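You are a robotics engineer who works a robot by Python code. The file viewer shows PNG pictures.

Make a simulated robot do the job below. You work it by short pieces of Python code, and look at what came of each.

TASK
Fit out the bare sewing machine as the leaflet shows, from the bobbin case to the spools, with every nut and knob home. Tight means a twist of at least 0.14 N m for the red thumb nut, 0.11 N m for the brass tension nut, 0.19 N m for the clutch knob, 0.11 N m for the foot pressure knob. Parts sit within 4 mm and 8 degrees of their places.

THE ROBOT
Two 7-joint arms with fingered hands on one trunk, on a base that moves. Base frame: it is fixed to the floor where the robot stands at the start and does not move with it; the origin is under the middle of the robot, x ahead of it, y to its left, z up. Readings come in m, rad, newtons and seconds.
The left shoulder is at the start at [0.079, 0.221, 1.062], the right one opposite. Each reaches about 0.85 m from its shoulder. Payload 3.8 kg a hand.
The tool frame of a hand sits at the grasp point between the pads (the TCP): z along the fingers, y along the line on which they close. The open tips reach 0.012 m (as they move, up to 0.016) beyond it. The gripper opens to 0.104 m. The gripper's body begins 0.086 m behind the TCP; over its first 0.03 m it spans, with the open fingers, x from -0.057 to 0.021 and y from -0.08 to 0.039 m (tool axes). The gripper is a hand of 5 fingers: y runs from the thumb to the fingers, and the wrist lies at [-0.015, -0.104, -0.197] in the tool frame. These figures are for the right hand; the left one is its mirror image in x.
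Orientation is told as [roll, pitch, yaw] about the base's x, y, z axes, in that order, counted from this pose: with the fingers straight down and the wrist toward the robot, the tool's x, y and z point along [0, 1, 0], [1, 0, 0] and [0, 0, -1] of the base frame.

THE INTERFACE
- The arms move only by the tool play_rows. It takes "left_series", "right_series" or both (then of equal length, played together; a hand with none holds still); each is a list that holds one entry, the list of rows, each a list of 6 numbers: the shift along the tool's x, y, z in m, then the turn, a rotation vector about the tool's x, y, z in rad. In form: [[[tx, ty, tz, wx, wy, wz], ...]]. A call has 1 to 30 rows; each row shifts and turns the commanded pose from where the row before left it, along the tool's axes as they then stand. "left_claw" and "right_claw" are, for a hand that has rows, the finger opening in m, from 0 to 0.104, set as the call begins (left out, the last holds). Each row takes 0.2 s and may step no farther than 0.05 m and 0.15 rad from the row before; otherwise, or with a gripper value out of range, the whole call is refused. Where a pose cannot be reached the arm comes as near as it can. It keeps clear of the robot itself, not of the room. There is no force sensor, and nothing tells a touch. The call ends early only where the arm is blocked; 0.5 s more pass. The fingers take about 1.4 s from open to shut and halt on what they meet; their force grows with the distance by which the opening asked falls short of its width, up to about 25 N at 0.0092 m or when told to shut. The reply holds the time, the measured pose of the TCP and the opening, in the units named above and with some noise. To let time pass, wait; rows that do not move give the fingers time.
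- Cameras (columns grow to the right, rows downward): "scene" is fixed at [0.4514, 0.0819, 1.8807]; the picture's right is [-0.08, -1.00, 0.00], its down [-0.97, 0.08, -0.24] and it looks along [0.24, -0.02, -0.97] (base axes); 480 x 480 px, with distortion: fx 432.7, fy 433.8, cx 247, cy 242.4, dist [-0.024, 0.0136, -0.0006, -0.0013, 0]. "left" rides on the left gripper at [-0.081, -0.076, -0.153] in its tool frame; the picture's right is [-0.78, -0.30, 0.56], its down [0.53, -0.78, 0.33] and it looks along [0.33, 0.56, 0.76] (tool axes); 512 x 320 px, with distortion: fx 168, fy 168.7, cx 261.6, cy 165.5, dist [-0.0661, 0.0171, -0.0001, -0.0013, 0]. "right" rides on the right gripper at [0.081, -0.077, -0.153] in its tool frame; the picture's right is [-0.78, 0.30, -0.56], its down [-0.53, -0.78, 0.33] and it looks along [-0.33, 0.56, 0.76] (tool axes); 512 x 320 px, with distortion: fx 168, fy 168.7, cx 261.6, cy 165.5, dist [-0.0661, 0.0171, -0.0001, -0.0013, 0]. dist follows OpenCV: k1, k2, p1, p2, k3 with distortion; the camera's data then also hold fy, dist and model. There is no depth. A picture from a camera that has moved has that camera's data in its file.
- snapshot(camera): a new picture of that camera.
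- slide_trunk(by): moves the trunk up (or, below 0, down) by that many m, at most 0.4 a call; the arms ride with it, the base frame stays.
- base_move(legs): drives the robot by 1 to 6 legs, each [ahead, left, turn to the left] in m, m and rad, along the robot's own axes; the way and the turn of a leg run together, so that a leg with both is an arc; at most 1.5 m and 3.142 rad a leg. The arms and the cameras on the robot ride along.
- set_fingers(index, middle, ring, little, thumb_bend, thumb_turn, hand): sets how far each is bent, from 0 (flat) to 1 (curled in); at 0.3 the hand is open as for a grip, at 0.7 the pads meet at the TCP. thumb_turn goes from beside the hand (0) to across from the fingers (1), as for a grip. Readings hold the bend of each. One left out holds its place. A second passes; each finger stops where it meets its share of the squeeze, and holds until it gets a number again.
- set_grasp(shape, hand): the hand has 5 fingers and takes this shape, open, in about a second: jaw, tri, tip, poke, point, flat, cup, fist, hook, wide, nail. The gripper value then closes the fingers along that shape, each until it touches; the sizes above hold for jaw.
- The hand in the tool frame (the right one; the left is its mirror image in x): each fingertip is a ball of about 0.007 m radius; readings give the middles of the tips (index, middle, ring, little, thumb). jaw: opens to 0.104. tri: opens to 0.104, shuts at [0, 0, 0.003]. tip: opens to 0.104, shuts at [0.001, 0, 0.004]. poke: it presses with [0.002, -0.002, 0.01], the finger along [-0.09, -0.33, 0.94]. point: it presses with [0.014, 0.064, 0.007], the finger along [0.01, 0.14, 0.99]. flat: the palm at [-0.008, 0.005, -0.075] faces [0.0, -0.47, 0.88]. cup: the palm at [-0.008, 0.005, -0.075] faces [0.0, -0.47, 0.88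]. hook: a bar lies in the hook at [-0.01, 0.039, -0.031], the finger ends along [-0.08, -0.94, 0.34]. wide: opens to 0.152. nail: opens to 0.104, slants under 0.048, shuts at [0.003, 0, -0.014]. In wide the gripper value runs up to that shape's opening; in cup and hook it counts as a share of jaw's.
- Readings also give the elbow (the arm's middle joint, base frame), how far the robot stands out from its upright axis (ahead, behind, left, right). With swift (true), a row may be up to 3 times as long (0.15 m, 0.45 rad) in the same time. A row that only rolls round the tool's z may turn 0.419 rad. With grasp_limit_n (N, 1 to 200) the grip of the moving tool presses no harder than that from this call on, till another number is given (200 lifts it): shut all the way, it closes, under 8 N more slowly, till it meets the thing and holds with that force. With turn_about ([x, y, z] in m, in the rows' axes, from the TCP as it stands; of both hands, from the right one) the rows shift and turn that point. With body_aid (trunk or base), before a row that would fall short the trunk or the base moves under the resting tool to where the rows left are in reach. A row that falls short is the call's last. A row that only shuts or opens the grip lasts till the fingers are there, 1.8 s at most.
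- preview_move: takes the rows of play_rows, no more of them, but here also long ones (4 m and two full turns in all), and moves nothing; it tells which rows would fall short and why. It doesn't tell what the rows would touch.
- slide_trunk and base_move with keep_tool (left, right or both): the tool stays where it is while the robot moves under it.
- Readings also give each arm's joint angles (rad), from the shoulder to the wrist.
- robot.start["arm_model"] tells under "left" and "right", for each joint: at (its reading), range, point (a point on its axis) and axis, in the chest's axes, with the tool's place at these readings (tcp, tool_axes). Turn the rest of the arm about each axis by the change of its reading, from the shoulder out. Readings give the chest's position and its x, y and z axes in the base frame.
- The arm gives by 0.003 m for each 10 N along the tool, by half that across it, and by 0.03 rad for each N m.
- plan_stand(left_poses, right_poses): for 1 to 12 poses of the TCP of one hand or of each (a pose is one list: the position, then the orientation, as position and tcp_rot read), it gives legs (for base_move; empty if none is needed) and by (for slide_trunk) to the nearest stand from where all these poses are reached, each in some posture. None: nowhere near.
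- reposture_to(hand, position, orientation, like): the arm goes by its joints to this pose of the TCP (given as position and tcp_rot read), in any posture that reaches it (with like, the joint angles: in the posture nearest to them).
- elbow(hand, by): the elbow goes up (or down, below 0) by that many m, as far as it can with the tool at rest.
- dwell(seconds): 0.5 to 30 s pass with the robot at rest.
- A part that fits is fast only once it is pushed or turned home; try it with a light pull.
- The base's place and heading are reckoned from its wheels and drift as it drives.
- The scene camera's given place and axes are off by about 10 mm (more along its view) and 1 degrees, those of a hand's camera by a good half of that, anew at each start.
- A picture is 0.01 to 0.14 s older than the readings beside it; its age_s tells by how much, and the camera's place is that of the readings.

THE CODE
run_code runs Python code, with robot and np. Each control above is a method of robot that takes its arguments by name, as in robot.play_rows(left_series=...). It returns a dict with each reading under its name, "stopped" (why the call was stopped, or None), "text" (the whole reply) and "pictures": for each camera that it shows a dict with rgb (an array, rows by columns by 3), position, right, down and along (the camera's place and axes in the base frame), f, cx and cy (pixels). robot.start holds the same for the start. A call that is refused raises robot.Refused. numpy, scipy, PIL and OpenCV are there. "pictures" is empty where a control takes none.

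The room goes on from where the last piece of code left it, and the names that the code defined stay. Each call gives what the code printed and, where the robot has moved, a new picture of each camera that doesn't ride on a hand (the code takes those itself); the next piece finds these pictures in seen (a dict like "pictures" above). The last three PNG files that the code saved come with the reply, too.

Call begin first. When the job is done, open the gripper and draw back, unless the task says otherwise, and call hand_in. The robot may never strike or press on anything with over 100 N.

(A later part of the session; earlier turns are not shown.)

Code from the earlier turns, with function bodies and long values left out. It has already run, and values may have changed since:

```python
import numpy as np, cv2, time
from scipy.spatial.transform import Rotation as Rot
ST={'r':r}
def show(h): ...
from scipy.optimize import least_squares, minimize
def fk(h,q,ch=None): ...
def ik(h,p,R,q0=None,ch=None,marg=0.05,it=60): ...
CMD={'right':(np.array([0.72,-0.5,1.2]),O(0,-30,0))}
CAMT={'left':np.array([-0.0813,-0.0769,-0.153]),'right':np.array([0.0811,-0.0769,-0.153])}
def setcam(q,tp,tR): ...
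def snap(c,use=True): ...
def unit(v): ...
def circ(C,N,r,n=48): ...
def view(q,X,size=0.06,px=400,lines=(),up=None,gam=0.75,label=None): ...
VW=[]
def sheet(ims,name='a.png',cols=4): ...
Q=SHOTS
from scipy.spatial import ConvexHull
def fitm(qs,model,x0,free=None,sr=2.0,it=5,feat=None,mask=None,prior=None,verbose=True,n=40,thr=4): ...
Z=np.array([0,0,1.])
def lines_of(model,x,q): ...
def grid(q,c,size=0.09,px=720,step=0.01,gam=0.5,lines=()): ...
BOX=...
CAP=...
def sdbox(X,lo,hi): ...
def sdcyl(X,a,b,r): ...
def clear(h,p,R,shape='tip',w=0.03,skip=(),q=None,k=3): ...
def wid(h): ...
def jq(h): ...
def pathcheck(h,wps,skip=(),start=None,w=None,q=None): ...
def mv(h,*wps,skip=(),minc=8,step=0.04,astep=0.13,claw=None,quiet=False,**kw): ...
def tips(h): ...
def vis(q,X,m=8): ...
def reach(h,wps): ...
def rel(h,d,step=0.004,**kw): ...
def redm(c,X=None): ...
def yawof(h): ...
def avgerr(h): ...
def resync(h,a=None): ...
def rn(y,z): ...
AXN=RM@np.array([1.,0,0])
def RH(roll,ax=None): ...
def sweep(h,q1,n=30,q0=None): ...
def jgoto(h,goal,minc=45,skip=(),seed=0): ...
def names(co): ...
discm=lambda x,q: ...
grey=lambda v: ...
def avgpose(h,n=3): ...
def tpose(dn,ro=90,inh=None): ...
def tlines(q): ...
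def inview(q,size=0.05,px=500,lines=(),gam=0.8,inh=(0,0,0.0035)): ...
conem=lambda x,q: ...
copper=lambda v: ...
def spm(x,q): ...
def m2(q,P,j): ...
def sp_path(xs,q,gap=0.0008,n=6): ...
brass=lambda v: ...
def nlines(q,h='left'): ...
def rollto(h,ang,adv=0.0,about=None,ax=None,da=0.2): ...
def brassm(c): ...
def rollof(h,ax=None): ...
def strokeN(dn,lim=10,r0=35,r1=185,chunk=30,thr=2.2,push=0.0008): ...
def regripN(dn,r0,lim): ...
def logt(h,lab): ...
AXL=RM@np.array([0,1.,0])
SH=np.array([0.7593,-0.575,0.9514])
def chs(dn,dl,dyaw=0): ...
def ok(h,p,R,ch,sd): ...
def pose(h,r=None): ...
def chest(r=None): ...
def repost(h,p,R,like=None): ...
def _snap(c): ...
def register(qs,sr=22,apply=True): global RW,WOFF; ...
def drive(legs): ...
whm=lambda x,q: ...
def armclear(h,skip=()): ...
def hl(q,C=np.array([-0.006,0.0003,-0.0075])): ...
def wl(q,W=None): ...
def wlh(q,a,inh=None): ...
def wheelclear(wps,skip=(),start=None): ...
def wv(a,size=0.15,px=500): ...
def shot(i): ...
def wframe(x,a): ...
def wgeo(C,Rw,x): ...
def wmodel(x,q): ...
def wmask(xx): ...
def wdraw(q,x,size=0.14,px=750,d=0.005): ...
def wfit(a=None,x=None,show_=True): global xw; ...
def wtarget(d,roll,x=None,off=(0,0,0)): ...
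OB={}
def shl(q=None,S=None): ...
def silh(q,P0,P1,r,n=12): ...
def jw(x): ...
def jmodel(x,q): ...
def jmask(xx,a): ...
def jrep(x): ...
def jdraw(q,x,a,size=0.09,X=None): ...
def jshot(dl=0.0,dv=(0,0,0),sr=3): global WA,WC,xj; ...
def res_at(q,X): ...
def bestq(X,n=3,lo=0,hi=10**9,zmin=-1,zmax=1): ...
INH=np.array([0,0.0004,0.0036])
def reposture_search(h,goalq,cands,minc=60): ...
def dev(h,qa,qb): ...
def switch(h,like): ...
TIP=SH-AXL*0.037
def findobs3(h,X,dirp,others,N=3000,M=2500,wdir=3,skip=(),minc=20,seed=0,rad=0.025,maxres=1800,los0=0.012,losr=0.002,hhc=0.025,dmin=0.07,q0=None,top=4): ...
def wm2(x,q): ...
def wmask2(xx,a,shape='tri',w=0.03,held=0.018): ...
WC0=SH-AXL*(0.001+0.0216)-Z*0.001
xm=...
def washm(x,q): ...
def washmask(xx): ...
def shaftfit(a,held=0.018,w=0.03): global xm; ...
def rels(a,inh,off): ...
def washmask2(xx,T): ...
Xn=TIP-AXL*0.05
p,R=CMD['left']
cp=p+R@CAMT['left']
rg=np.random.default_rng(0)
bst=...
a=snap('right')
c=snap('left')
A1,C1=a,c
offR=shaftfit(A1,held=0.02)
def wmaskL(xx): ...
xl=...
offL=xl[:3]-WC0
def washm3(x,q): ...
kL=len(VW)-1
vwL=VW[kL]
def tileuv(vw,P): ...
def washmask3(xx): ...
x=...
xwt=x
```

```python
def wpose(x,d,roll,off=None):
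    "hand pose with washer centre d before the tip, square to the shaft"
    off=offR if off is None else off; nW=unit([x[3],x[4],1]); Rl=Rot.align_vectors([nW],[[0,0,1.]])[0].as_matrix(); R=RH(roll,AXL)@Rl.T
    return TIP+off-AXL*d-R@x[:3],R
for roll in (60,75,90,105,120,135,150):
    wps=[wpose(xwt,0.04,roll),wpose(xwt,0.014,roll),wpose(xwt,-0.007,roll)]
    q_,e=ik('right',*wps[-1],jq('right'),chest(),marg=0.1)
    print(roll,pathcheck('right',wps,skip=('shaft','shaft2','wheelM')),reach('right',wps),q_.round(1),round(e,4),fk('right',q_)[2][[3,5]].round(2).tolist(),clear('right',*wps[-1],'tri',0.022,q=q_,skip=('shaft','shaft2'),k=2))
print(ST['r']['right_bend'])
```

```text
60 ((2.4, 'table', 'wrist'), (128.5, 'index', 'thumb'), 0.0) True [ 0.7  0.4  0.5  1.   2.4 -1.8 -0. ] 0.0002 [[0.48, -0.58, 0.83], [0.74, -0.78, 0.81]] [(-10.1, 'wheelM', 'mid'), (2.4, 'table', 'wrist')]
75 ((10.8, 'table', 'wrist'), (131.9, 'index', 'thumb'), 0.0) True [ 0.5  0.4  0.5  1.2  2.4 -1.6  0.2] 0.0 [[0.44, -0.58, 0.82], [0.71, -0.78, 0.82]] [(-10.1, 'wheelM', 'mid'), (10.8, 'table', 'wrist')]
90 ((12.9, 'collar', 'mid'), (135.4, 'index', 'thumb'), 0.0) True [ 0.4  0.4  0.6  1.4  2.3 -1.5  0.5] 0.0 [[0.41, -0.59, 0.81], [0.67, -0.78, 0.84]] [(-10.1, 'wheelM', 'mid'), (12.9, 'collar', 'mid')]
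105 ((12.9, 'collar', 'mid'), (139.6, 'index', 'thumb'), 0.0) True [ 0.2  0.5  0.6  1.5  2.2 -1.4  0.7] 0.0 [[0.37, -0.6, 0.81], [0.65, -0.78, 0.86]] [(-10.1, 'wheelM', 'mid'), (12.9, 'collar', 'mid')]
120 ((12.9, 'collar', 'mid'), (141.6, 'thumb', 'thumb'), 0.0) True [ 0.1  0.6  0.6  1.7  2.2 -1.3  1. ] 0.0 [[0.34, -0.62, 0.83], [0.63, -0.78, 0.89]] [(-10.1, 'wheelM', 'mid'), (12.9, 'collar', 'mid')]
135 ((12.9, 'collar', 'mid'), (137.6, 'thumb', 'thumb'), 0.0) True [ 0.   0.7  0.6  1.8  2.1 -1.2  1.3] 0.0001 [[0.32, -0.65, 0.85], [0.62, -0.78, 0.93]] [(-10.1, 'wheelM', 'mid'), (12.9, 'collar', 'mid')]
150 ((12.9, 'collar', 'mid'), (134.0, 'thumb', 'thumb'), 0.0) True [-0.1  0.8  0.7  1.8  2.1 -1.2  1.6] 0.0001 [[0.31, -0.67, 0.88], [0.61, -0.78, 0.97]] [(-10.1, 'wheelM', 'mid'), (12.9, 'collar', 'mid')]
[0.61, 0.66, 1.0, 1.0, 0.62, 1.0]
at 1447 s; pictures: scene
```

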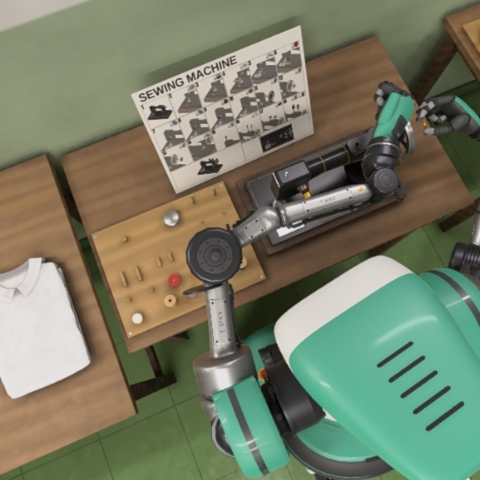

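```python
def washmask4(xx,a):
    T=(tips('right')[[0,1,4]]*1e3).tolist(); m2=washmask2(xx,T); Tw=a['vp']+np.array(T)/1e3@a['vR'].T
    def m(q,P,j):
        if q['cam']=='right': return m2(q,P,j)
        C=P.mean(0); dv=q['position']-C; z=a['vR']@unit([xx[3],xx[4],1]); s=(P-C)@unit(dv-z*(dv@z))
        v=q['position']-P; L=P[:,None]+v[:,None]*np.linspace(0,0.7,70)[None,:,None]; Lf=L.reshape(-1,3)
        ok=sdcyl(Lf,*CAP['wheelM']).reshape(len(P),-1).min(1)>0.002
        vv=v/np.linalg.norm(v,axis=1)[:,None]; D=Tw[None]+(offL-offR)-P[:,None]; t=(D*vv[:,None]).sum(2); dist=np.linalg.norm(D-t[...,None]*vv[:,None],axis=2)
        ok&=((dist>0.009)|((t<-0.002)&(dist>0.005))).all(1)
        if j==0: ok&=s>0.003
        if j==2: ok&=False
        return ok
    return m
def wash2(x):
    global offR,offL
    a=snap('right'); c=snap('left'); c['hand']=a; offR=shaftfit(a,held=0.02); x=x.copy()
    for k in range(3): x=fitm([a,c],washm3,x,free=[0,1,2,3,4],sr=4 if k==0 else 2,it=4,mask=washmask4(x,a),prior=[.003,.003,.003,.3,.3,.0003,.0005,1],verbose=False)
    print((x[:3]*1e3).round(2),np.degrees(np.arctan(x[3:5])).round(1),(tips('right')[[0,1,4]]*1e3).round(1).tolist(),'offR',(offR*1e3).round(1),a['nm'],c['nm'])
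    C=a['vp']+a['vR']@x[:3]
    return x,a,[view(a,C,0.06,500,lines_of(washm3,x,a),gam=0.8),view(c,C,0.06,500,lines_of(washm3,x,c),gam=0.6),view(a,WC0,0.16,500,lines_of(wm2,xm,a))]
mv('right',wpose(xwt,0.058,120),step=0.01,astep=0.13,minc=15); resync('right'); print(armclear('right'))
xwt,a,ims=wash2(xwt); sheet(ims,'a.png',3)
```

```text
mv right (40.5, 'shaft2', 'mid') (162.3, 'index', 'thumb')
([(80.9, 'table'), (171.3, 'plinth')], array([ 0.366, -0.646,  0.843]))
[ 2.07 -0.33 -0.04] [-34.   14.1] [[9.3, 18.8, 3.2], [-9.2, 14.2, 2.7], [0.2, -19.0, 1.5]] offR [-0.6 -0.6  0.9] 36 11
at 1449 s; pictures: scene, a.png
```

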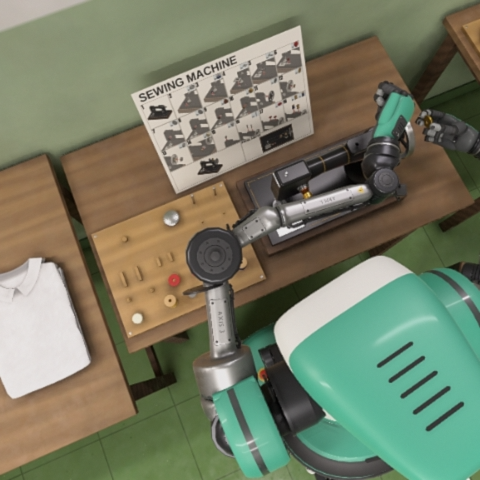

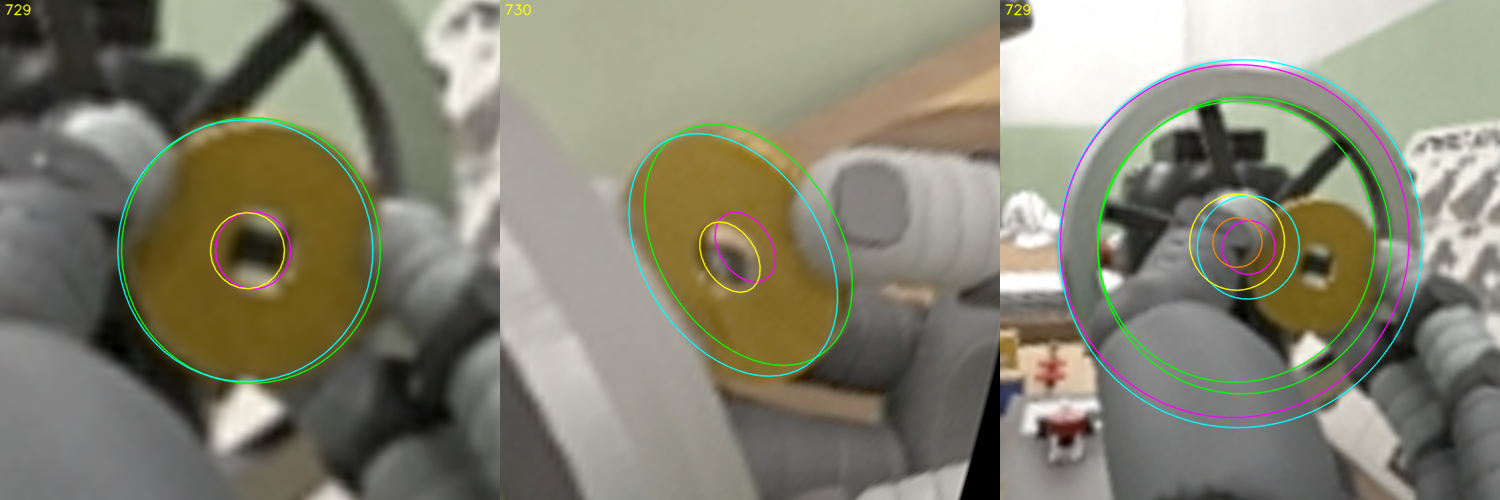

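```python
yel=lambda v:255*((v[...,0]+v[...,1])/2-v[...,2])/(v.sum(-1)/3+25)*0.5
def washm5(x,q):
    o=(offL-offR) if q['cam']=='left' else 0
    return [(t[0]+o,t[1],0) for t in washm(x,q)]
def washmask5(xx,a,T=None):
    T=tips('right')[[0,1,4]] if T is None else T; Tw=a['vp']+T@a['vR'].T
    def m(q,P,j):
        left=q['cam']=='left'; v=q['position']-P; vv=v/np.linalg.norm(v,axis=1)[:,None]
        D=Tw[None]+((offL-offR) if left else 0)-P[:,None]; t=(D*vv[:,None]).sum(2); dist=np.linalg.norm(D-t[...,None]*vv[:,None],axis=2)
        ok=((dist>0.010)|(t<-0.006)).all(1)
        if left:
            L=P[:,None]+v[:,None]*np.linspace(0,0.7,70)[None,:,None]; ok&=sdcyl(L.reshape(-1,3),*CAP['wheelM']).reshape(len(P),-1).min(1)>0.002
        if j>=2: ok&=False
        return ok
    return m
def wash2(x,a=None,c=None,left=True):
    global offR,offL,xl
    a=a or snap('right'); offR=shaftfit(a,held=0.02); x=x.copy(); qs=[a]
    if left:
        c=c or snap('left'); c['hand']=a; qs.append(c)
        for k in range(2): xl=fitm([c],wm2,xl,sr=3 if k==0 else 1.5,it=4,mask=wmaskL(xl),prior=[.002]*3+[0.004]*2,verbose=False)
        offL=xl[:3]-WC0
    for k in range(3): x=fitm(qs,washm5,x,free=[0,1,2,3,4],sr=4 if k==0 else 2,it=4,mask=washmask5(x,a),feat=yel,prior=[.003,.003,.003,.3,.3,.0003,.0005,1] if left else [.002,.002,.0003,.02,.02,1,1,1],verbose=False)
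    print((x[:3]*1e3).round(2),np.degrees(np.arctan(x[3:5])).round(1),(tips('right')[[0,1,4]]*1e3).round(1).tolist(),'offR',(offR*1e3).round(1),'offL',(offL*1e3).round(1),a['nm'],'rel',(rels(a,x[:3],offR)*1e3).round(1))
    C=a['vp']+a['vR']@x[:3]
    return x,a,[view(a,C,0.05,500,lines_of(washm5,x,a)+shl(S=SH+offR)[3:],gam=0.8),view(c,C,0.05,500,lines_of(washm5,x,c),gam=0.6) if left else view(a,C,0.02,500,(),gam=0.7),view(a,WC0,0.16,500,lines_of(wm2,xm,a))]
xwt[5:7]=[0.0163,0.003]
xwt,a,ims=wash2(xwt,shot(729),shot(730)); x2,_,ims2=wash2(xwt,A1,C1); sheet(ims+ims2,'a.png',3)
```

```text
[1.1  0.09 0.09] [-34.6  24.1] [[9.3, 18.8, 3.2], [-9.2, 14.2, 2.7], [0.2, -19.0, 1.5]] offR [-0.6 -0.7  0.9] offL [0.7 0.3 0.8] 36 rel [ -1.1 -58.5  -0.6]
[0.9  1.53 1.77] [-31.1   2.1] [[9.3, 18.8, 3.2], [-9.2, 14.2, 2.7], [0.2, -19.0, 1.5]] offR [-0.7 -1.4  1.3] offL [0.8 0.3 0.7] 23 rel [  1.1 -45.4   2.5]
at 1449 s; pictures: a.png
```

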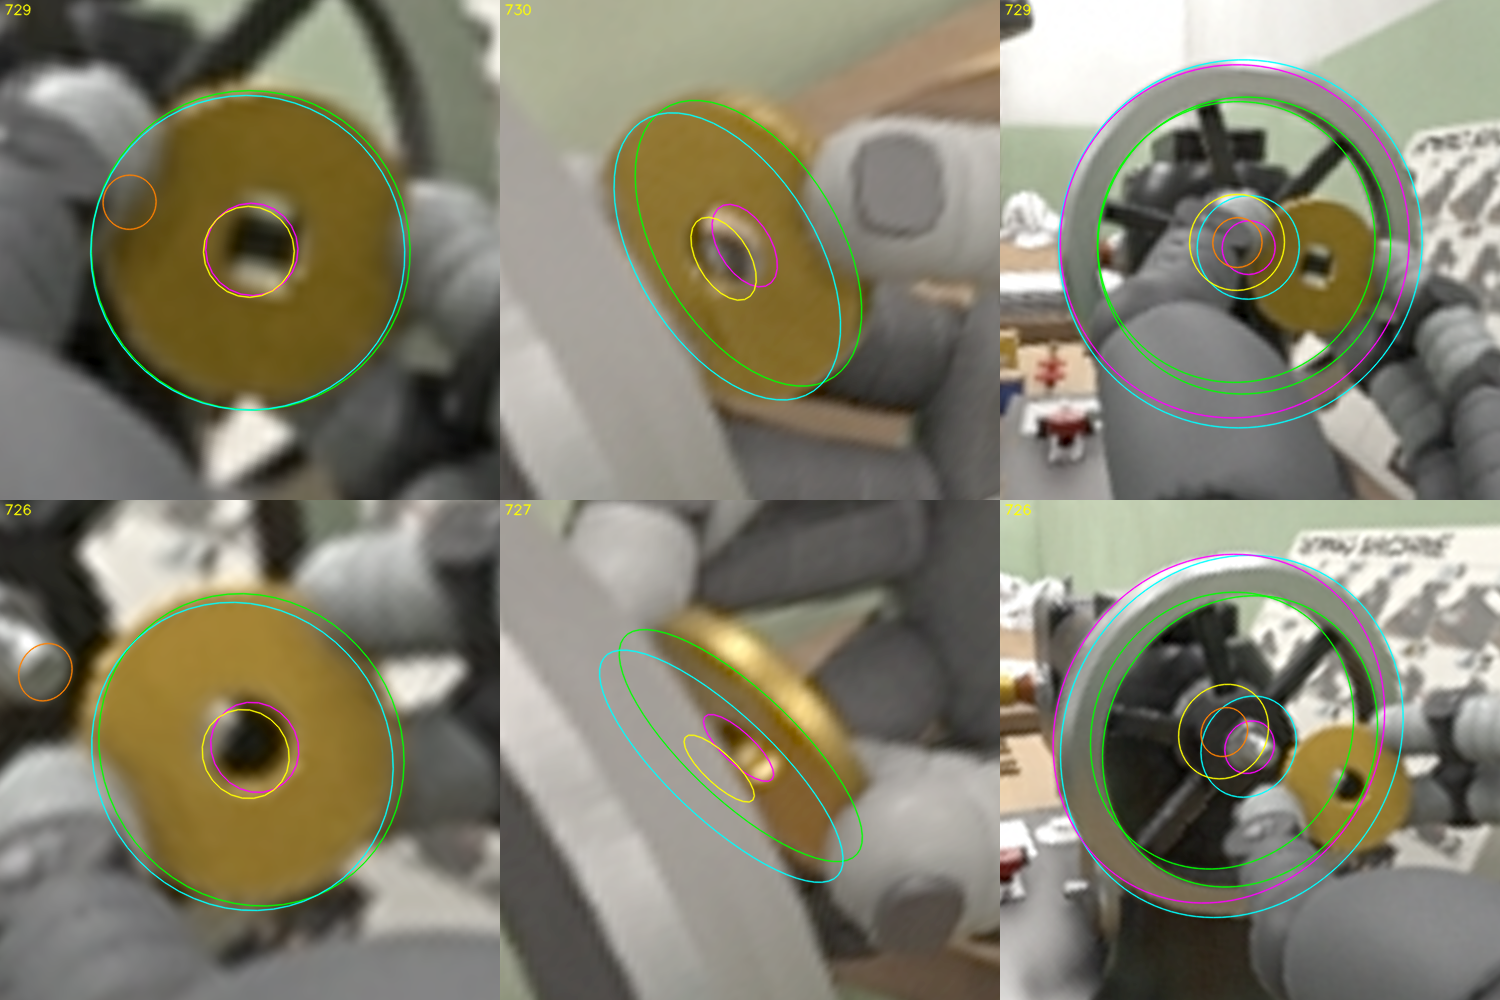

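```python
a,c=shot(729),shot(730); C=a['vp']+a['vR']@np.array([0.002,0,0])
sheet([grid(view(q,C,0.045,750,(),gam=0.8)) for q in (a,c)],'a.png',2); kA,kC=len(VW)-2,len(VW)-1
```

```text
Traceback (most recent call last):
  File "code293", line 2, in <module>
    sheet([grid(view(q,C,0.045,750,(),gam=0.8)) for q in (a,c)],'a.png',2); kA,kC=len(VW)-2,len(VW)-1
           ~~~~^^^^^^^^^^^^^^^^^^^^^^^^^^^^^^^^
TypeError: grid() missing 1 required positional argument: 'c'
at 1449 s; pictures: none, as the robot has not moved
```

```python
sheet([view(q,C,0.045,750,(),gam=0.8) for q in (a,c)],'a.png',2); kA,kC=len(VW)-2,len(VW)-1
```

```text
at 1449 s; pictures: a.png
```

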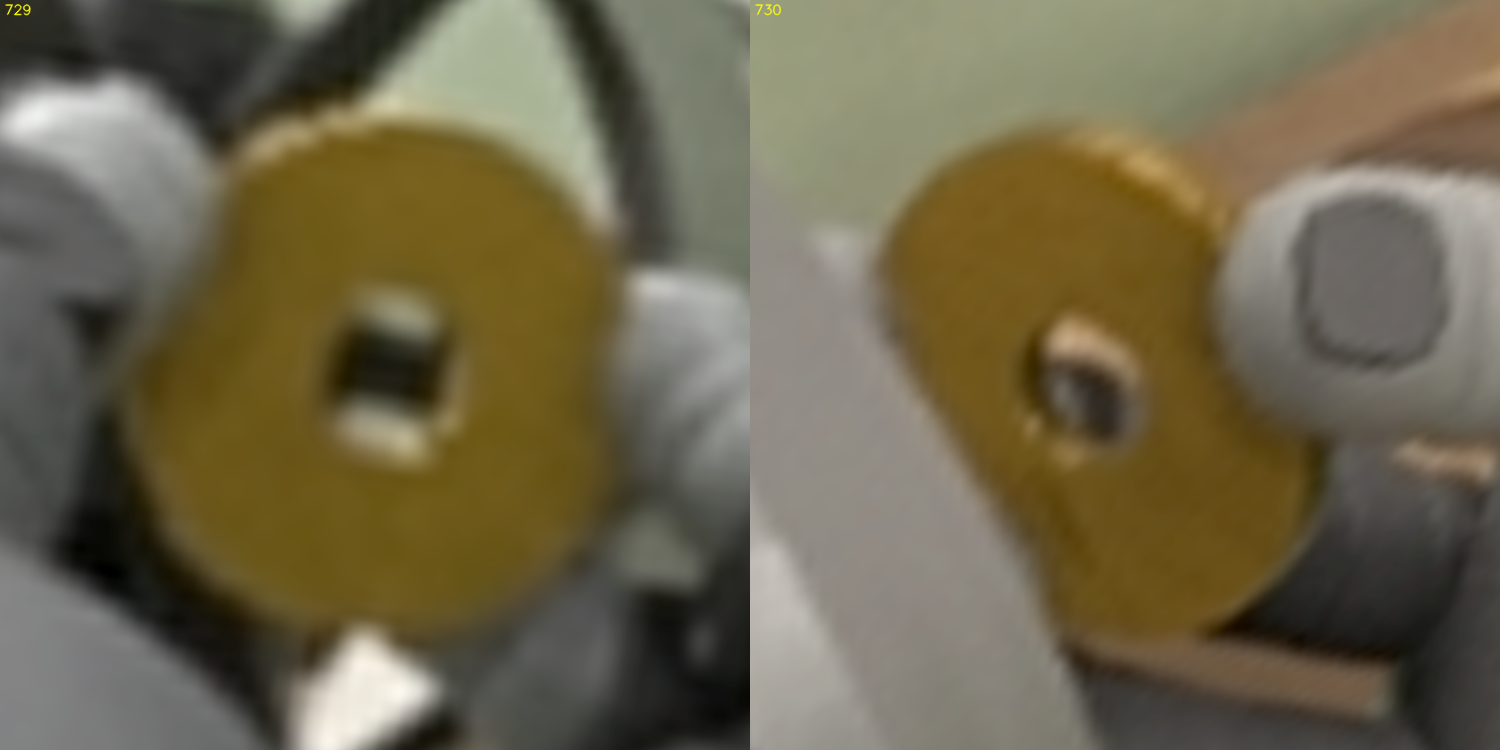

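```python
def hullfit(x,data,free,prior,model=None):
    "data: list of (vw, hull pts, [(curve index, centre px)])"
    model=model or washm5; x0=x.copy()
    def res(y):
        xx=x0.copy(); xx[free]=y; out=[]
        for vw,H,B in data:
            cs=model(xx,vw[0]); U=np.vstack([tileuv(vw,t[0]) for t in cs if t[1]=='hull']); eq=ConvexHull(U).equations; s=vw[4]*0.0002
            if len(H): out.append((np.array(H,float)@eq[:,:2].T+eq[:,2]).max(1)/s)
            for js,uv in B: out.append((tileuv(vw,np.mean([cs[j][0][:-1].mean(0) for j in js],0)[None])[0]-uv)/s*1.5)
        out.append(((xx-x0)/np.array(prior))[free]); return np.concatenate(out)
    s=least_squares(res,x0[free],loss='soft_l1',x_scale=0.001); x=x0.copy(); x[free]=s.x; print('rms mm %.2f'%(0.2*np.sqrt(np.mean(s.fun**2)))); return x
xwt,a,_=wash2(xwt,shot(729),shot(730))
HL=[(132,258),(160,200),(210,160),(270,130),(330,122),(400,140),(450,180),(478,220),(570,470),(560,525),(525,585),(470,628),(410,645),(140,320)]
HR=[(240,150),(300,118),(450,122),(520,150),(580,205),(615,260),(540,590),(460,632),(380,638),(270,620),(190,560),(140,480),(122,400)]
x=np.r_[0.002,0,0,-0.55,0.15,0.0163,0.003,0.0046]
x=hullfit(x,[(VW[kA],HR,[((2,3),(393,378))]),(VW[kC],HL,[((3,),(333,390))])],[0,1,2,3,4,5],[.003,.003,.003,.3,.3,.0004,.0005,1]); print((x*1e3).round(2),np.degrees(np.arctan(x[3:5])).round(1),rels(a,x[:3],offR)*1e3)
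xwt=x
sheet([view(q,C,0.045,750,lines_of(washm5,x,q),gam=0.8) for q in (a,c)],'a.png',2)
```

```text
[1.07 0.19 0.23] [-34.6  23.4] [[9.3, 18.8, 3.2], [-9.2, 14.2, 2.7], [0.2, -19.0, 1.5]] offR [-0.6 -0.6  0.9] offL [0.7 0.3 0.8] 36 rel [ -1.  -58.4  -0.6]
rms mm 0.34
[   2.1     0.36   -0.29 -591.16  242.64   16.26    3.      4.6 ] [-30.6  13.6] [ -0.4968 -59.3818  -0.2206]
at 1449 s; pictures: a.png
```

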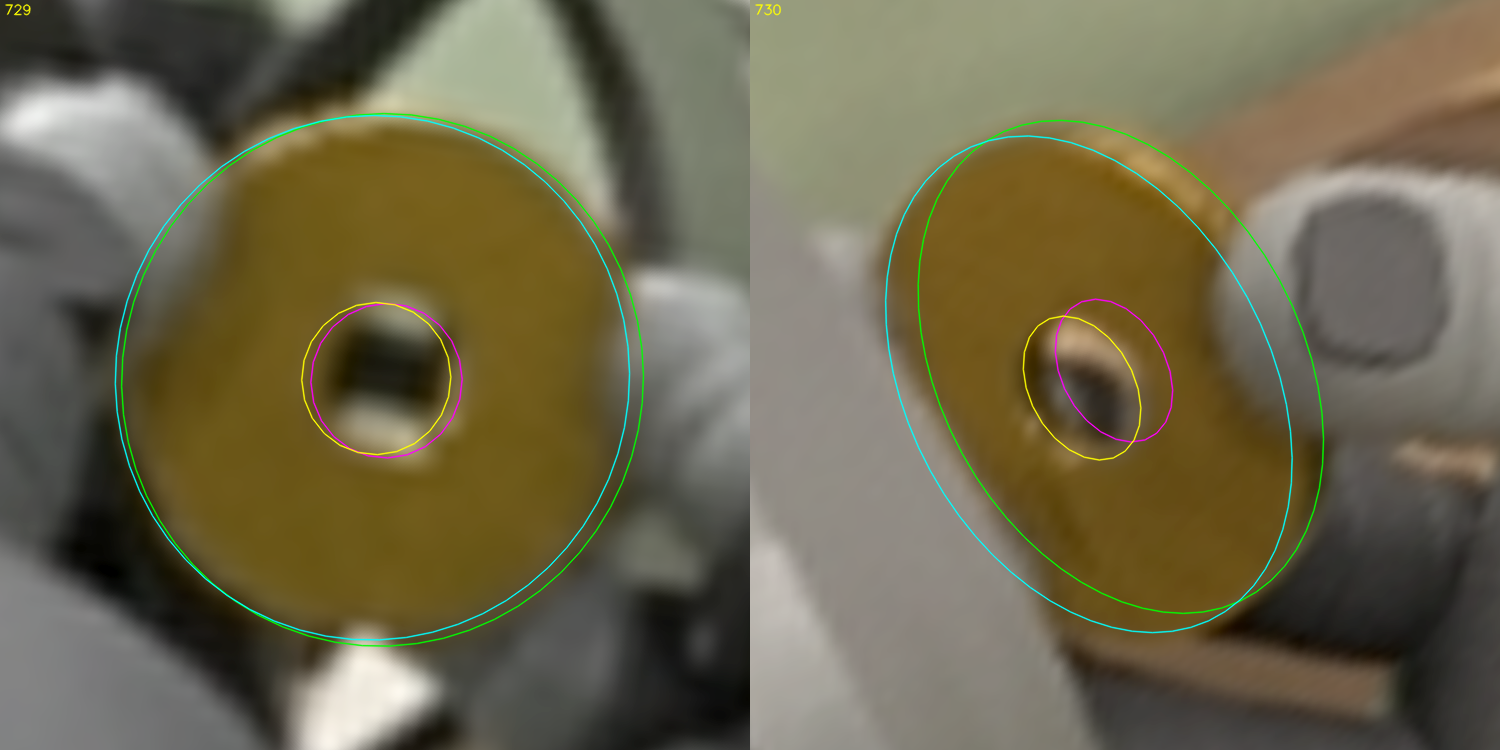

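```python
def wpose2(x,d,roll,frac=0.78,off=None):
    y=x.copy(); y[3:5]=np.tan(np.arctan(x[3:5])*frac); return wpose(y,d,roll,off)
def wash1(x,a=None):
    global offR
    a=a or snap('right'); offR=shaftfit(a,held=0.02); x=x.copy(); T=(tips('right')[[0,1,4]]*1e3).tolist()
    d0=unit(x[:3]-CAMT['right']); e1=unit(np.cross(d0,[0,0,1.])); e2=np.cross(d0,e1); x0=x.copy()
    mk=lambda y:np.r_[x0[:3]+e1*y[0]+e2*y[1],x0[3:]]
    y=fitm([a],lambda y,q:washm(mk(y),q),np.zeros(2),sr=2,it=5,mask=washmask2(x,T),verbose=False); x=mk(y)
    d=rels(a,x[:3],offR); print(a['id'],(x[:3]*1e3).round(2),np.round(T,1).tolist(),'offR',(offR*1e3).round(1),a['nm'],'rel',(d*1e3).round(2),'vp-cmd',((a['vp']-CMD['right'][0])*1e3).round(1))
    C=a['vp']+a['vR']@x[:3]
    return x,d,[view(a,C,0.045,500,lines_of(washm,x,a)+shl(S=SH+offR)[3:],gam=0.8),view(a,C,0.02,500,(),gam=0.7),view(a,WC0,0.16,500,lines_of(wm2,xm,a))]
mv('right',wpose2(xwt,0.02,120),wpose2(xwt,0.0065,120),step=0.014,skip=('shaft','shaft2','wheelM'),minc=10); resync('right')
xwt,d,ims=wash1(xwt); c=snap('left'); sheet(ims+[view(c,TIP,0.08,500,(),gam=0.6)],'a.png',3)
```

```text
mv right (25.6, 'collar', 'mid') (148.8, 'thumb', 'thumb')
732 [ 2.24 -0.04 -0.01] [[9.3, 18.8, 3.2], [-9.2, 14.2, 2.7], [0.2, -19.0, 1.5]] offR [-0.5 -1.4  1.1] 54 rel [-0.75 -5.06 -0.18] vp-cmd [-0.   0.1 -0.1]
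at 1450 s; pictures: scene, a.png
```

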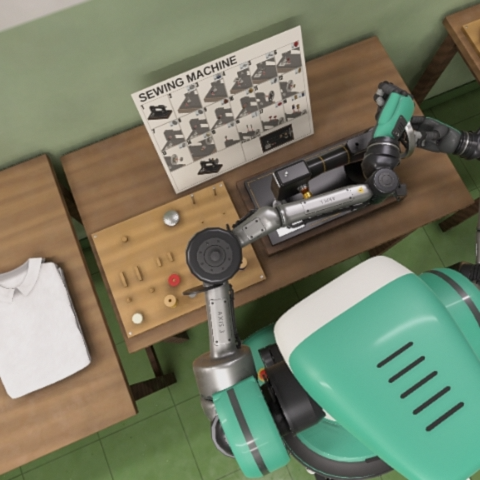

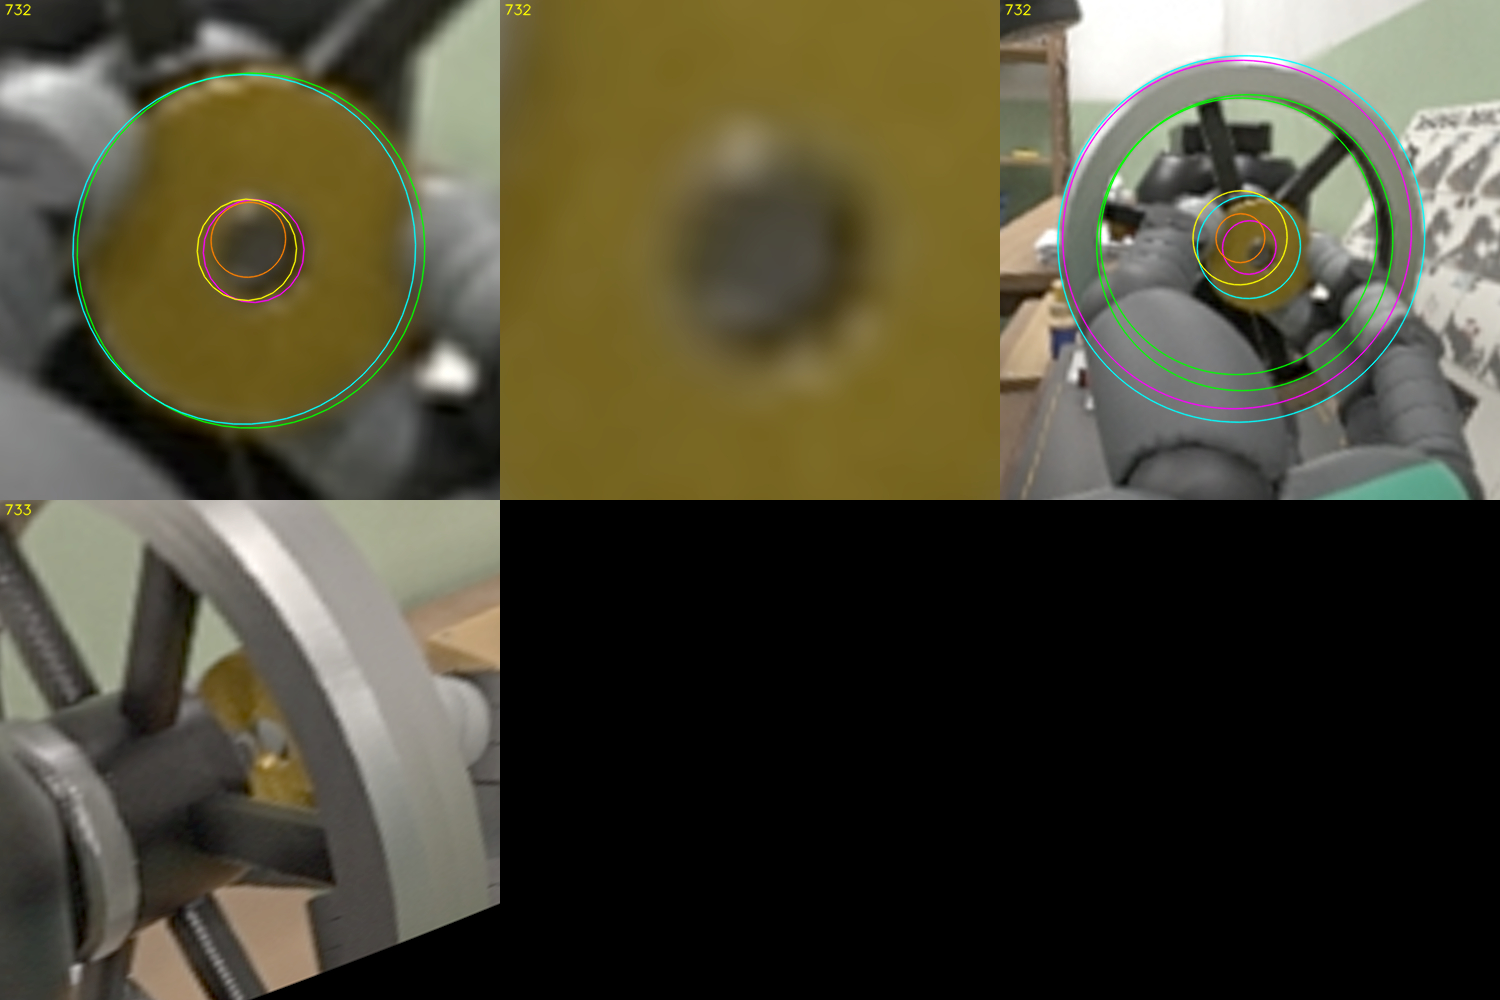

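```python
rel('right',AXL*0.0033+Z*0.0002,step=0.002); xwt,d,ims=wash1(xwt); c=snap('left'); sheet(ims[:2]+[view(c,TIP,0.04,500,(),gam=0.6)],'a.png',3)
```

```text
734 [ 2.42 -0.05  0.09] [[9.3, 18.8, 3.2], [-9.2, 13.5, 2.0], [0.4, -20.0, 2.9]] offR [-0.4 -1.5  1. ] 55 rel [-0.01 -2.31  0.51] vp-cmd [ 0.7 -0.6  0.2]
at 1451 s; pictures: scene, a.png
```

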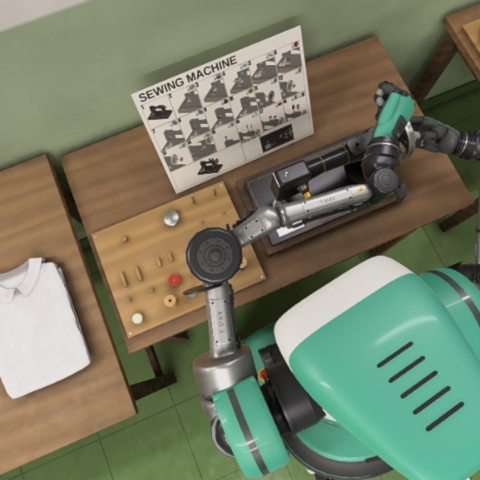

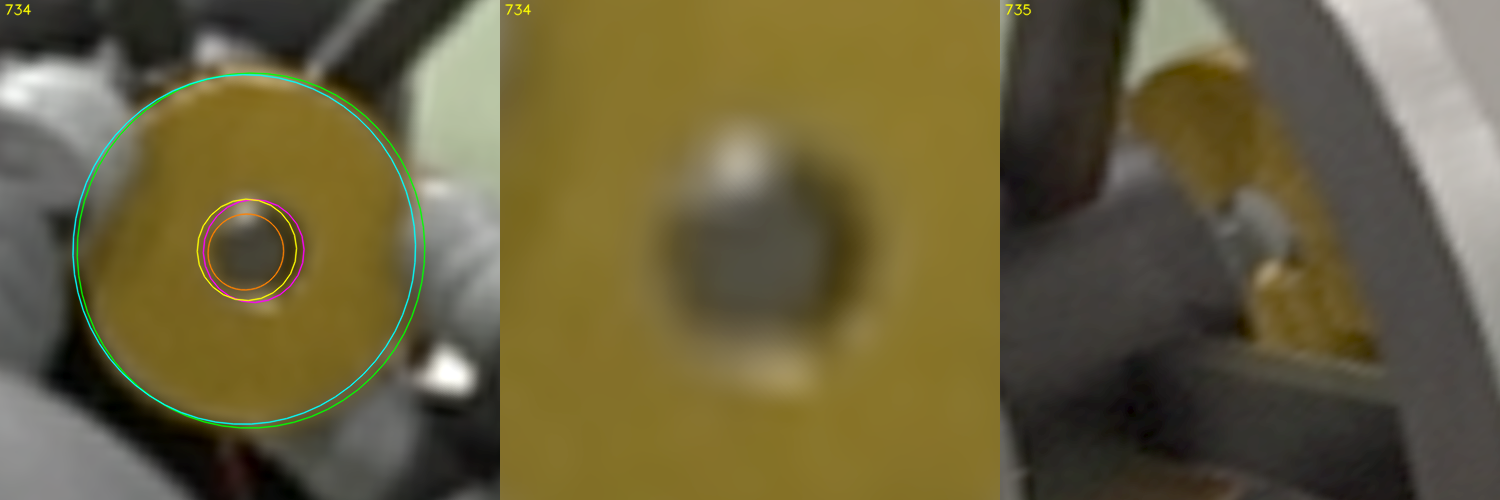

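```python
rel('right',-AXN*0.0007-Z*0.0006+AXL*0.0012,step=0.002); xwt,d,ims=wash1(xwt); c=snap('left'); sheet(ims[:2]+[view(c,TIP,0.04,500,(),gam=0.6)],'a.png',3)
```

```text
736 [2.54 0.19 0.02] [[9.3, 18.8, 3.2], [-9.2, 13.5, 2.0], [0.4, -20.0, 2.9]] offR [-0.7 -1.5  1.1] 55 rel [ 0.1  -1.32 -0.04] vp-cmd [ 1.  -0.8  0.4]
at 1451 s; pictures: scene, a.png
```

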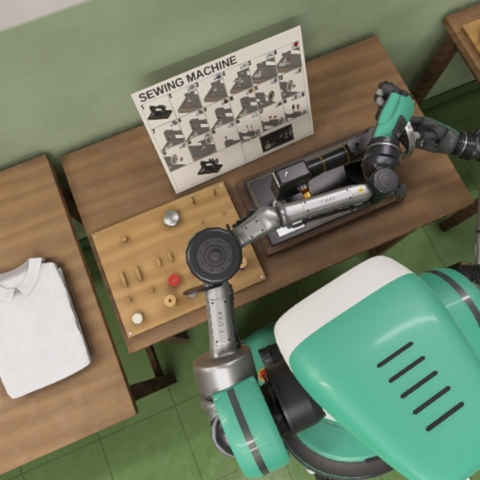

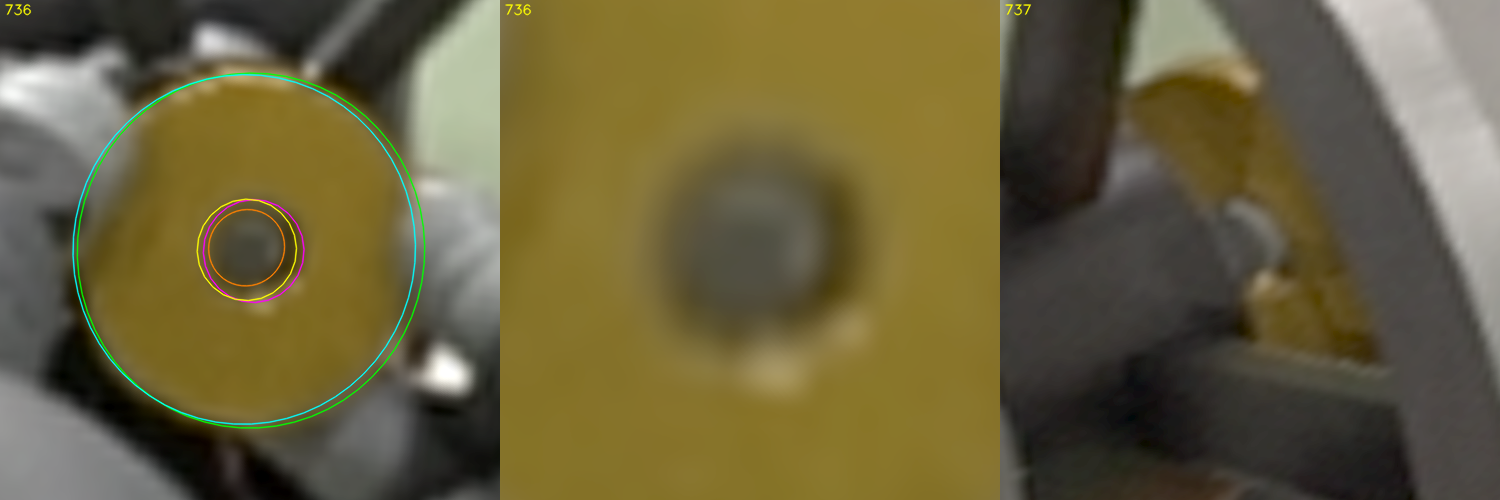

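```python
rel('right',-AXN*0.0007+AXL*0.0016,step=0.002); xwt,d,ims=wash1(xwt); c=snap('left'); sheet(ims[:2]+[view(c,TIP,0.04,500,(),gam=0.6)],'a.png',3); print(ST['r']['right_bend'])
```

```text
738 [3.08 0.47 0.16] [[9.3, 18.8, 3.2], [-8.8, 13.3, 0.8], [-0.1, -19.3, 3.7]] offR [-0.7 -1.4  1.1] 54 rel [ 0.   -0.36 -0.11] vp-cmd [ 1.1 -1.3 -0. ]
[0.6, 0.68, 1.0, 1.0, 0.61, 1.0]
at 1452 s; pictures: scene, a.png
```

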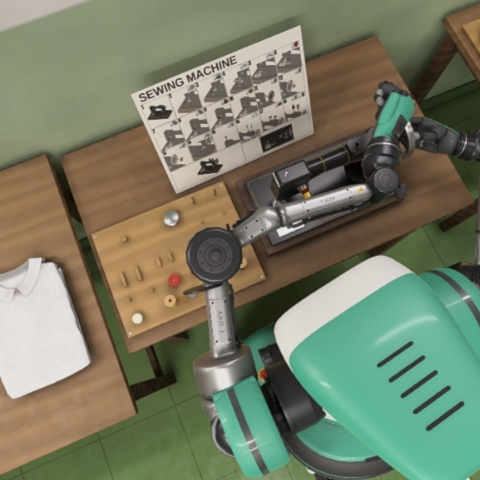

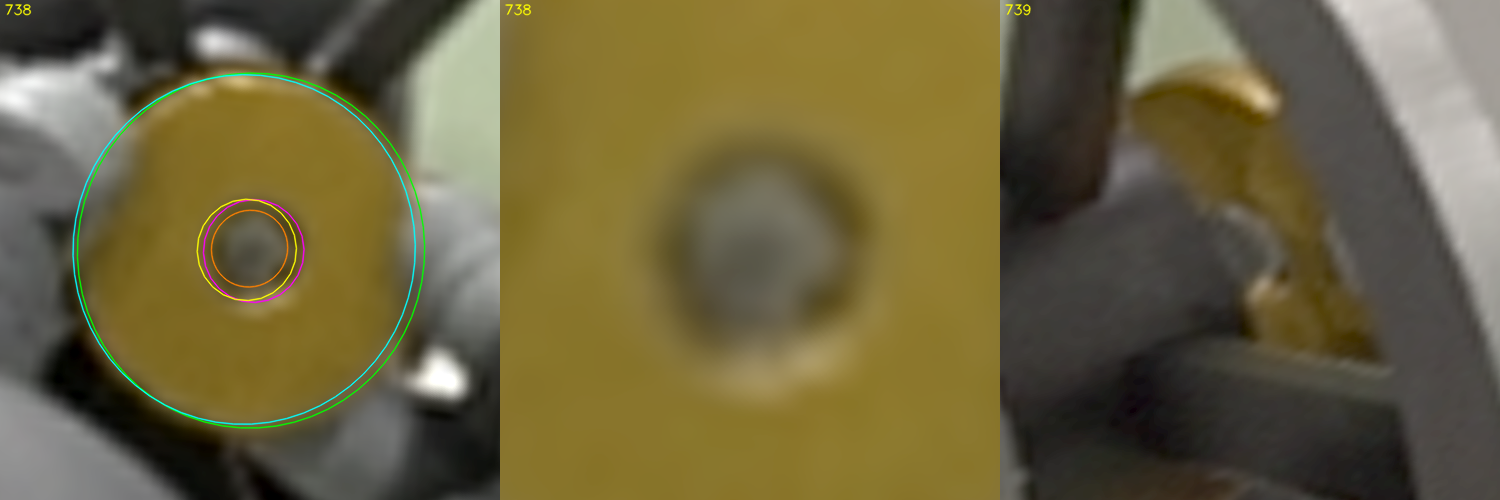

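```python
rel('right',AXL*0.0016,step=0.002); xwt,d,ims=wash1(xwt); c=snap('left'); sheet(ims[:2]+[view(c,TIP,0.04,500,(),gam=0.6)],'a.png',3); print(ST['r']['right_bend'])
```

```text
740 [ 2.78 -1.63  1.07] [[7.2, 12.9, 2.2], [-9.8, 12.2, 0.4], [0.9, -10.7, 1.0]] offR [-0.3 -1.7  1.3] 56 rel [-1.7   0.64  0.51] vp-cmd [ 1.7 -2.7 -0.4]
[0.69, 0.69, 1.0, 1.0, 0.63, 1.0]
at 1455 s; pictures: scene, a.png
```

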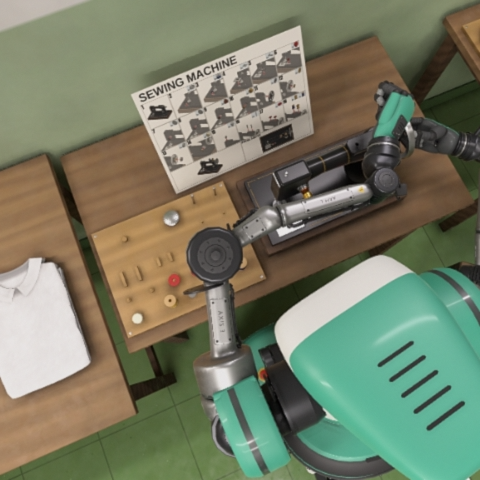

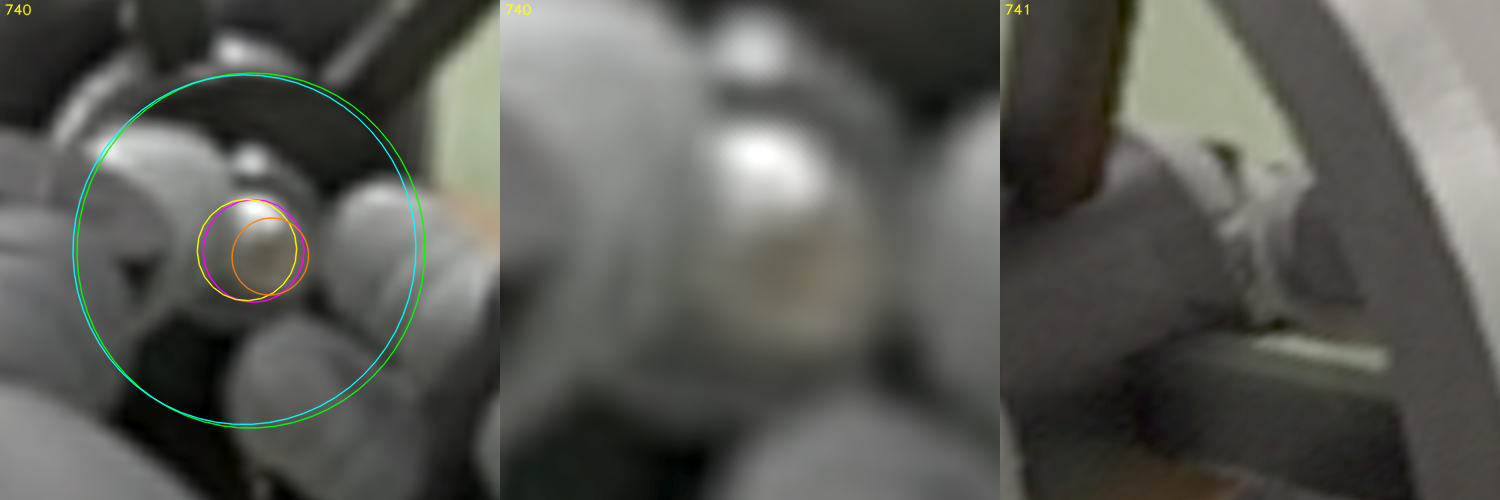

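```python
a=snap('right'); c=snap('left'); s=snap('scene')
sheet([cv2.resize(a['rgb'],None,fx=2.5,fy=2.5,interpolation=cv2.INTER_CUBIC),cv2.resize(c['rgb'],None,fx=2.5,fy=2.5,interpolation=cv2.INTER_CUBIC)],'a.png',1)
sheet([cv2.resize(s['rgb'][20:320,280:480],None,fx=4,fy=4,interpolation=cv2.INTER_CUBIC)],'b.png',1)
```

```text
at 1457 s; pictures: a.png, b.png
```

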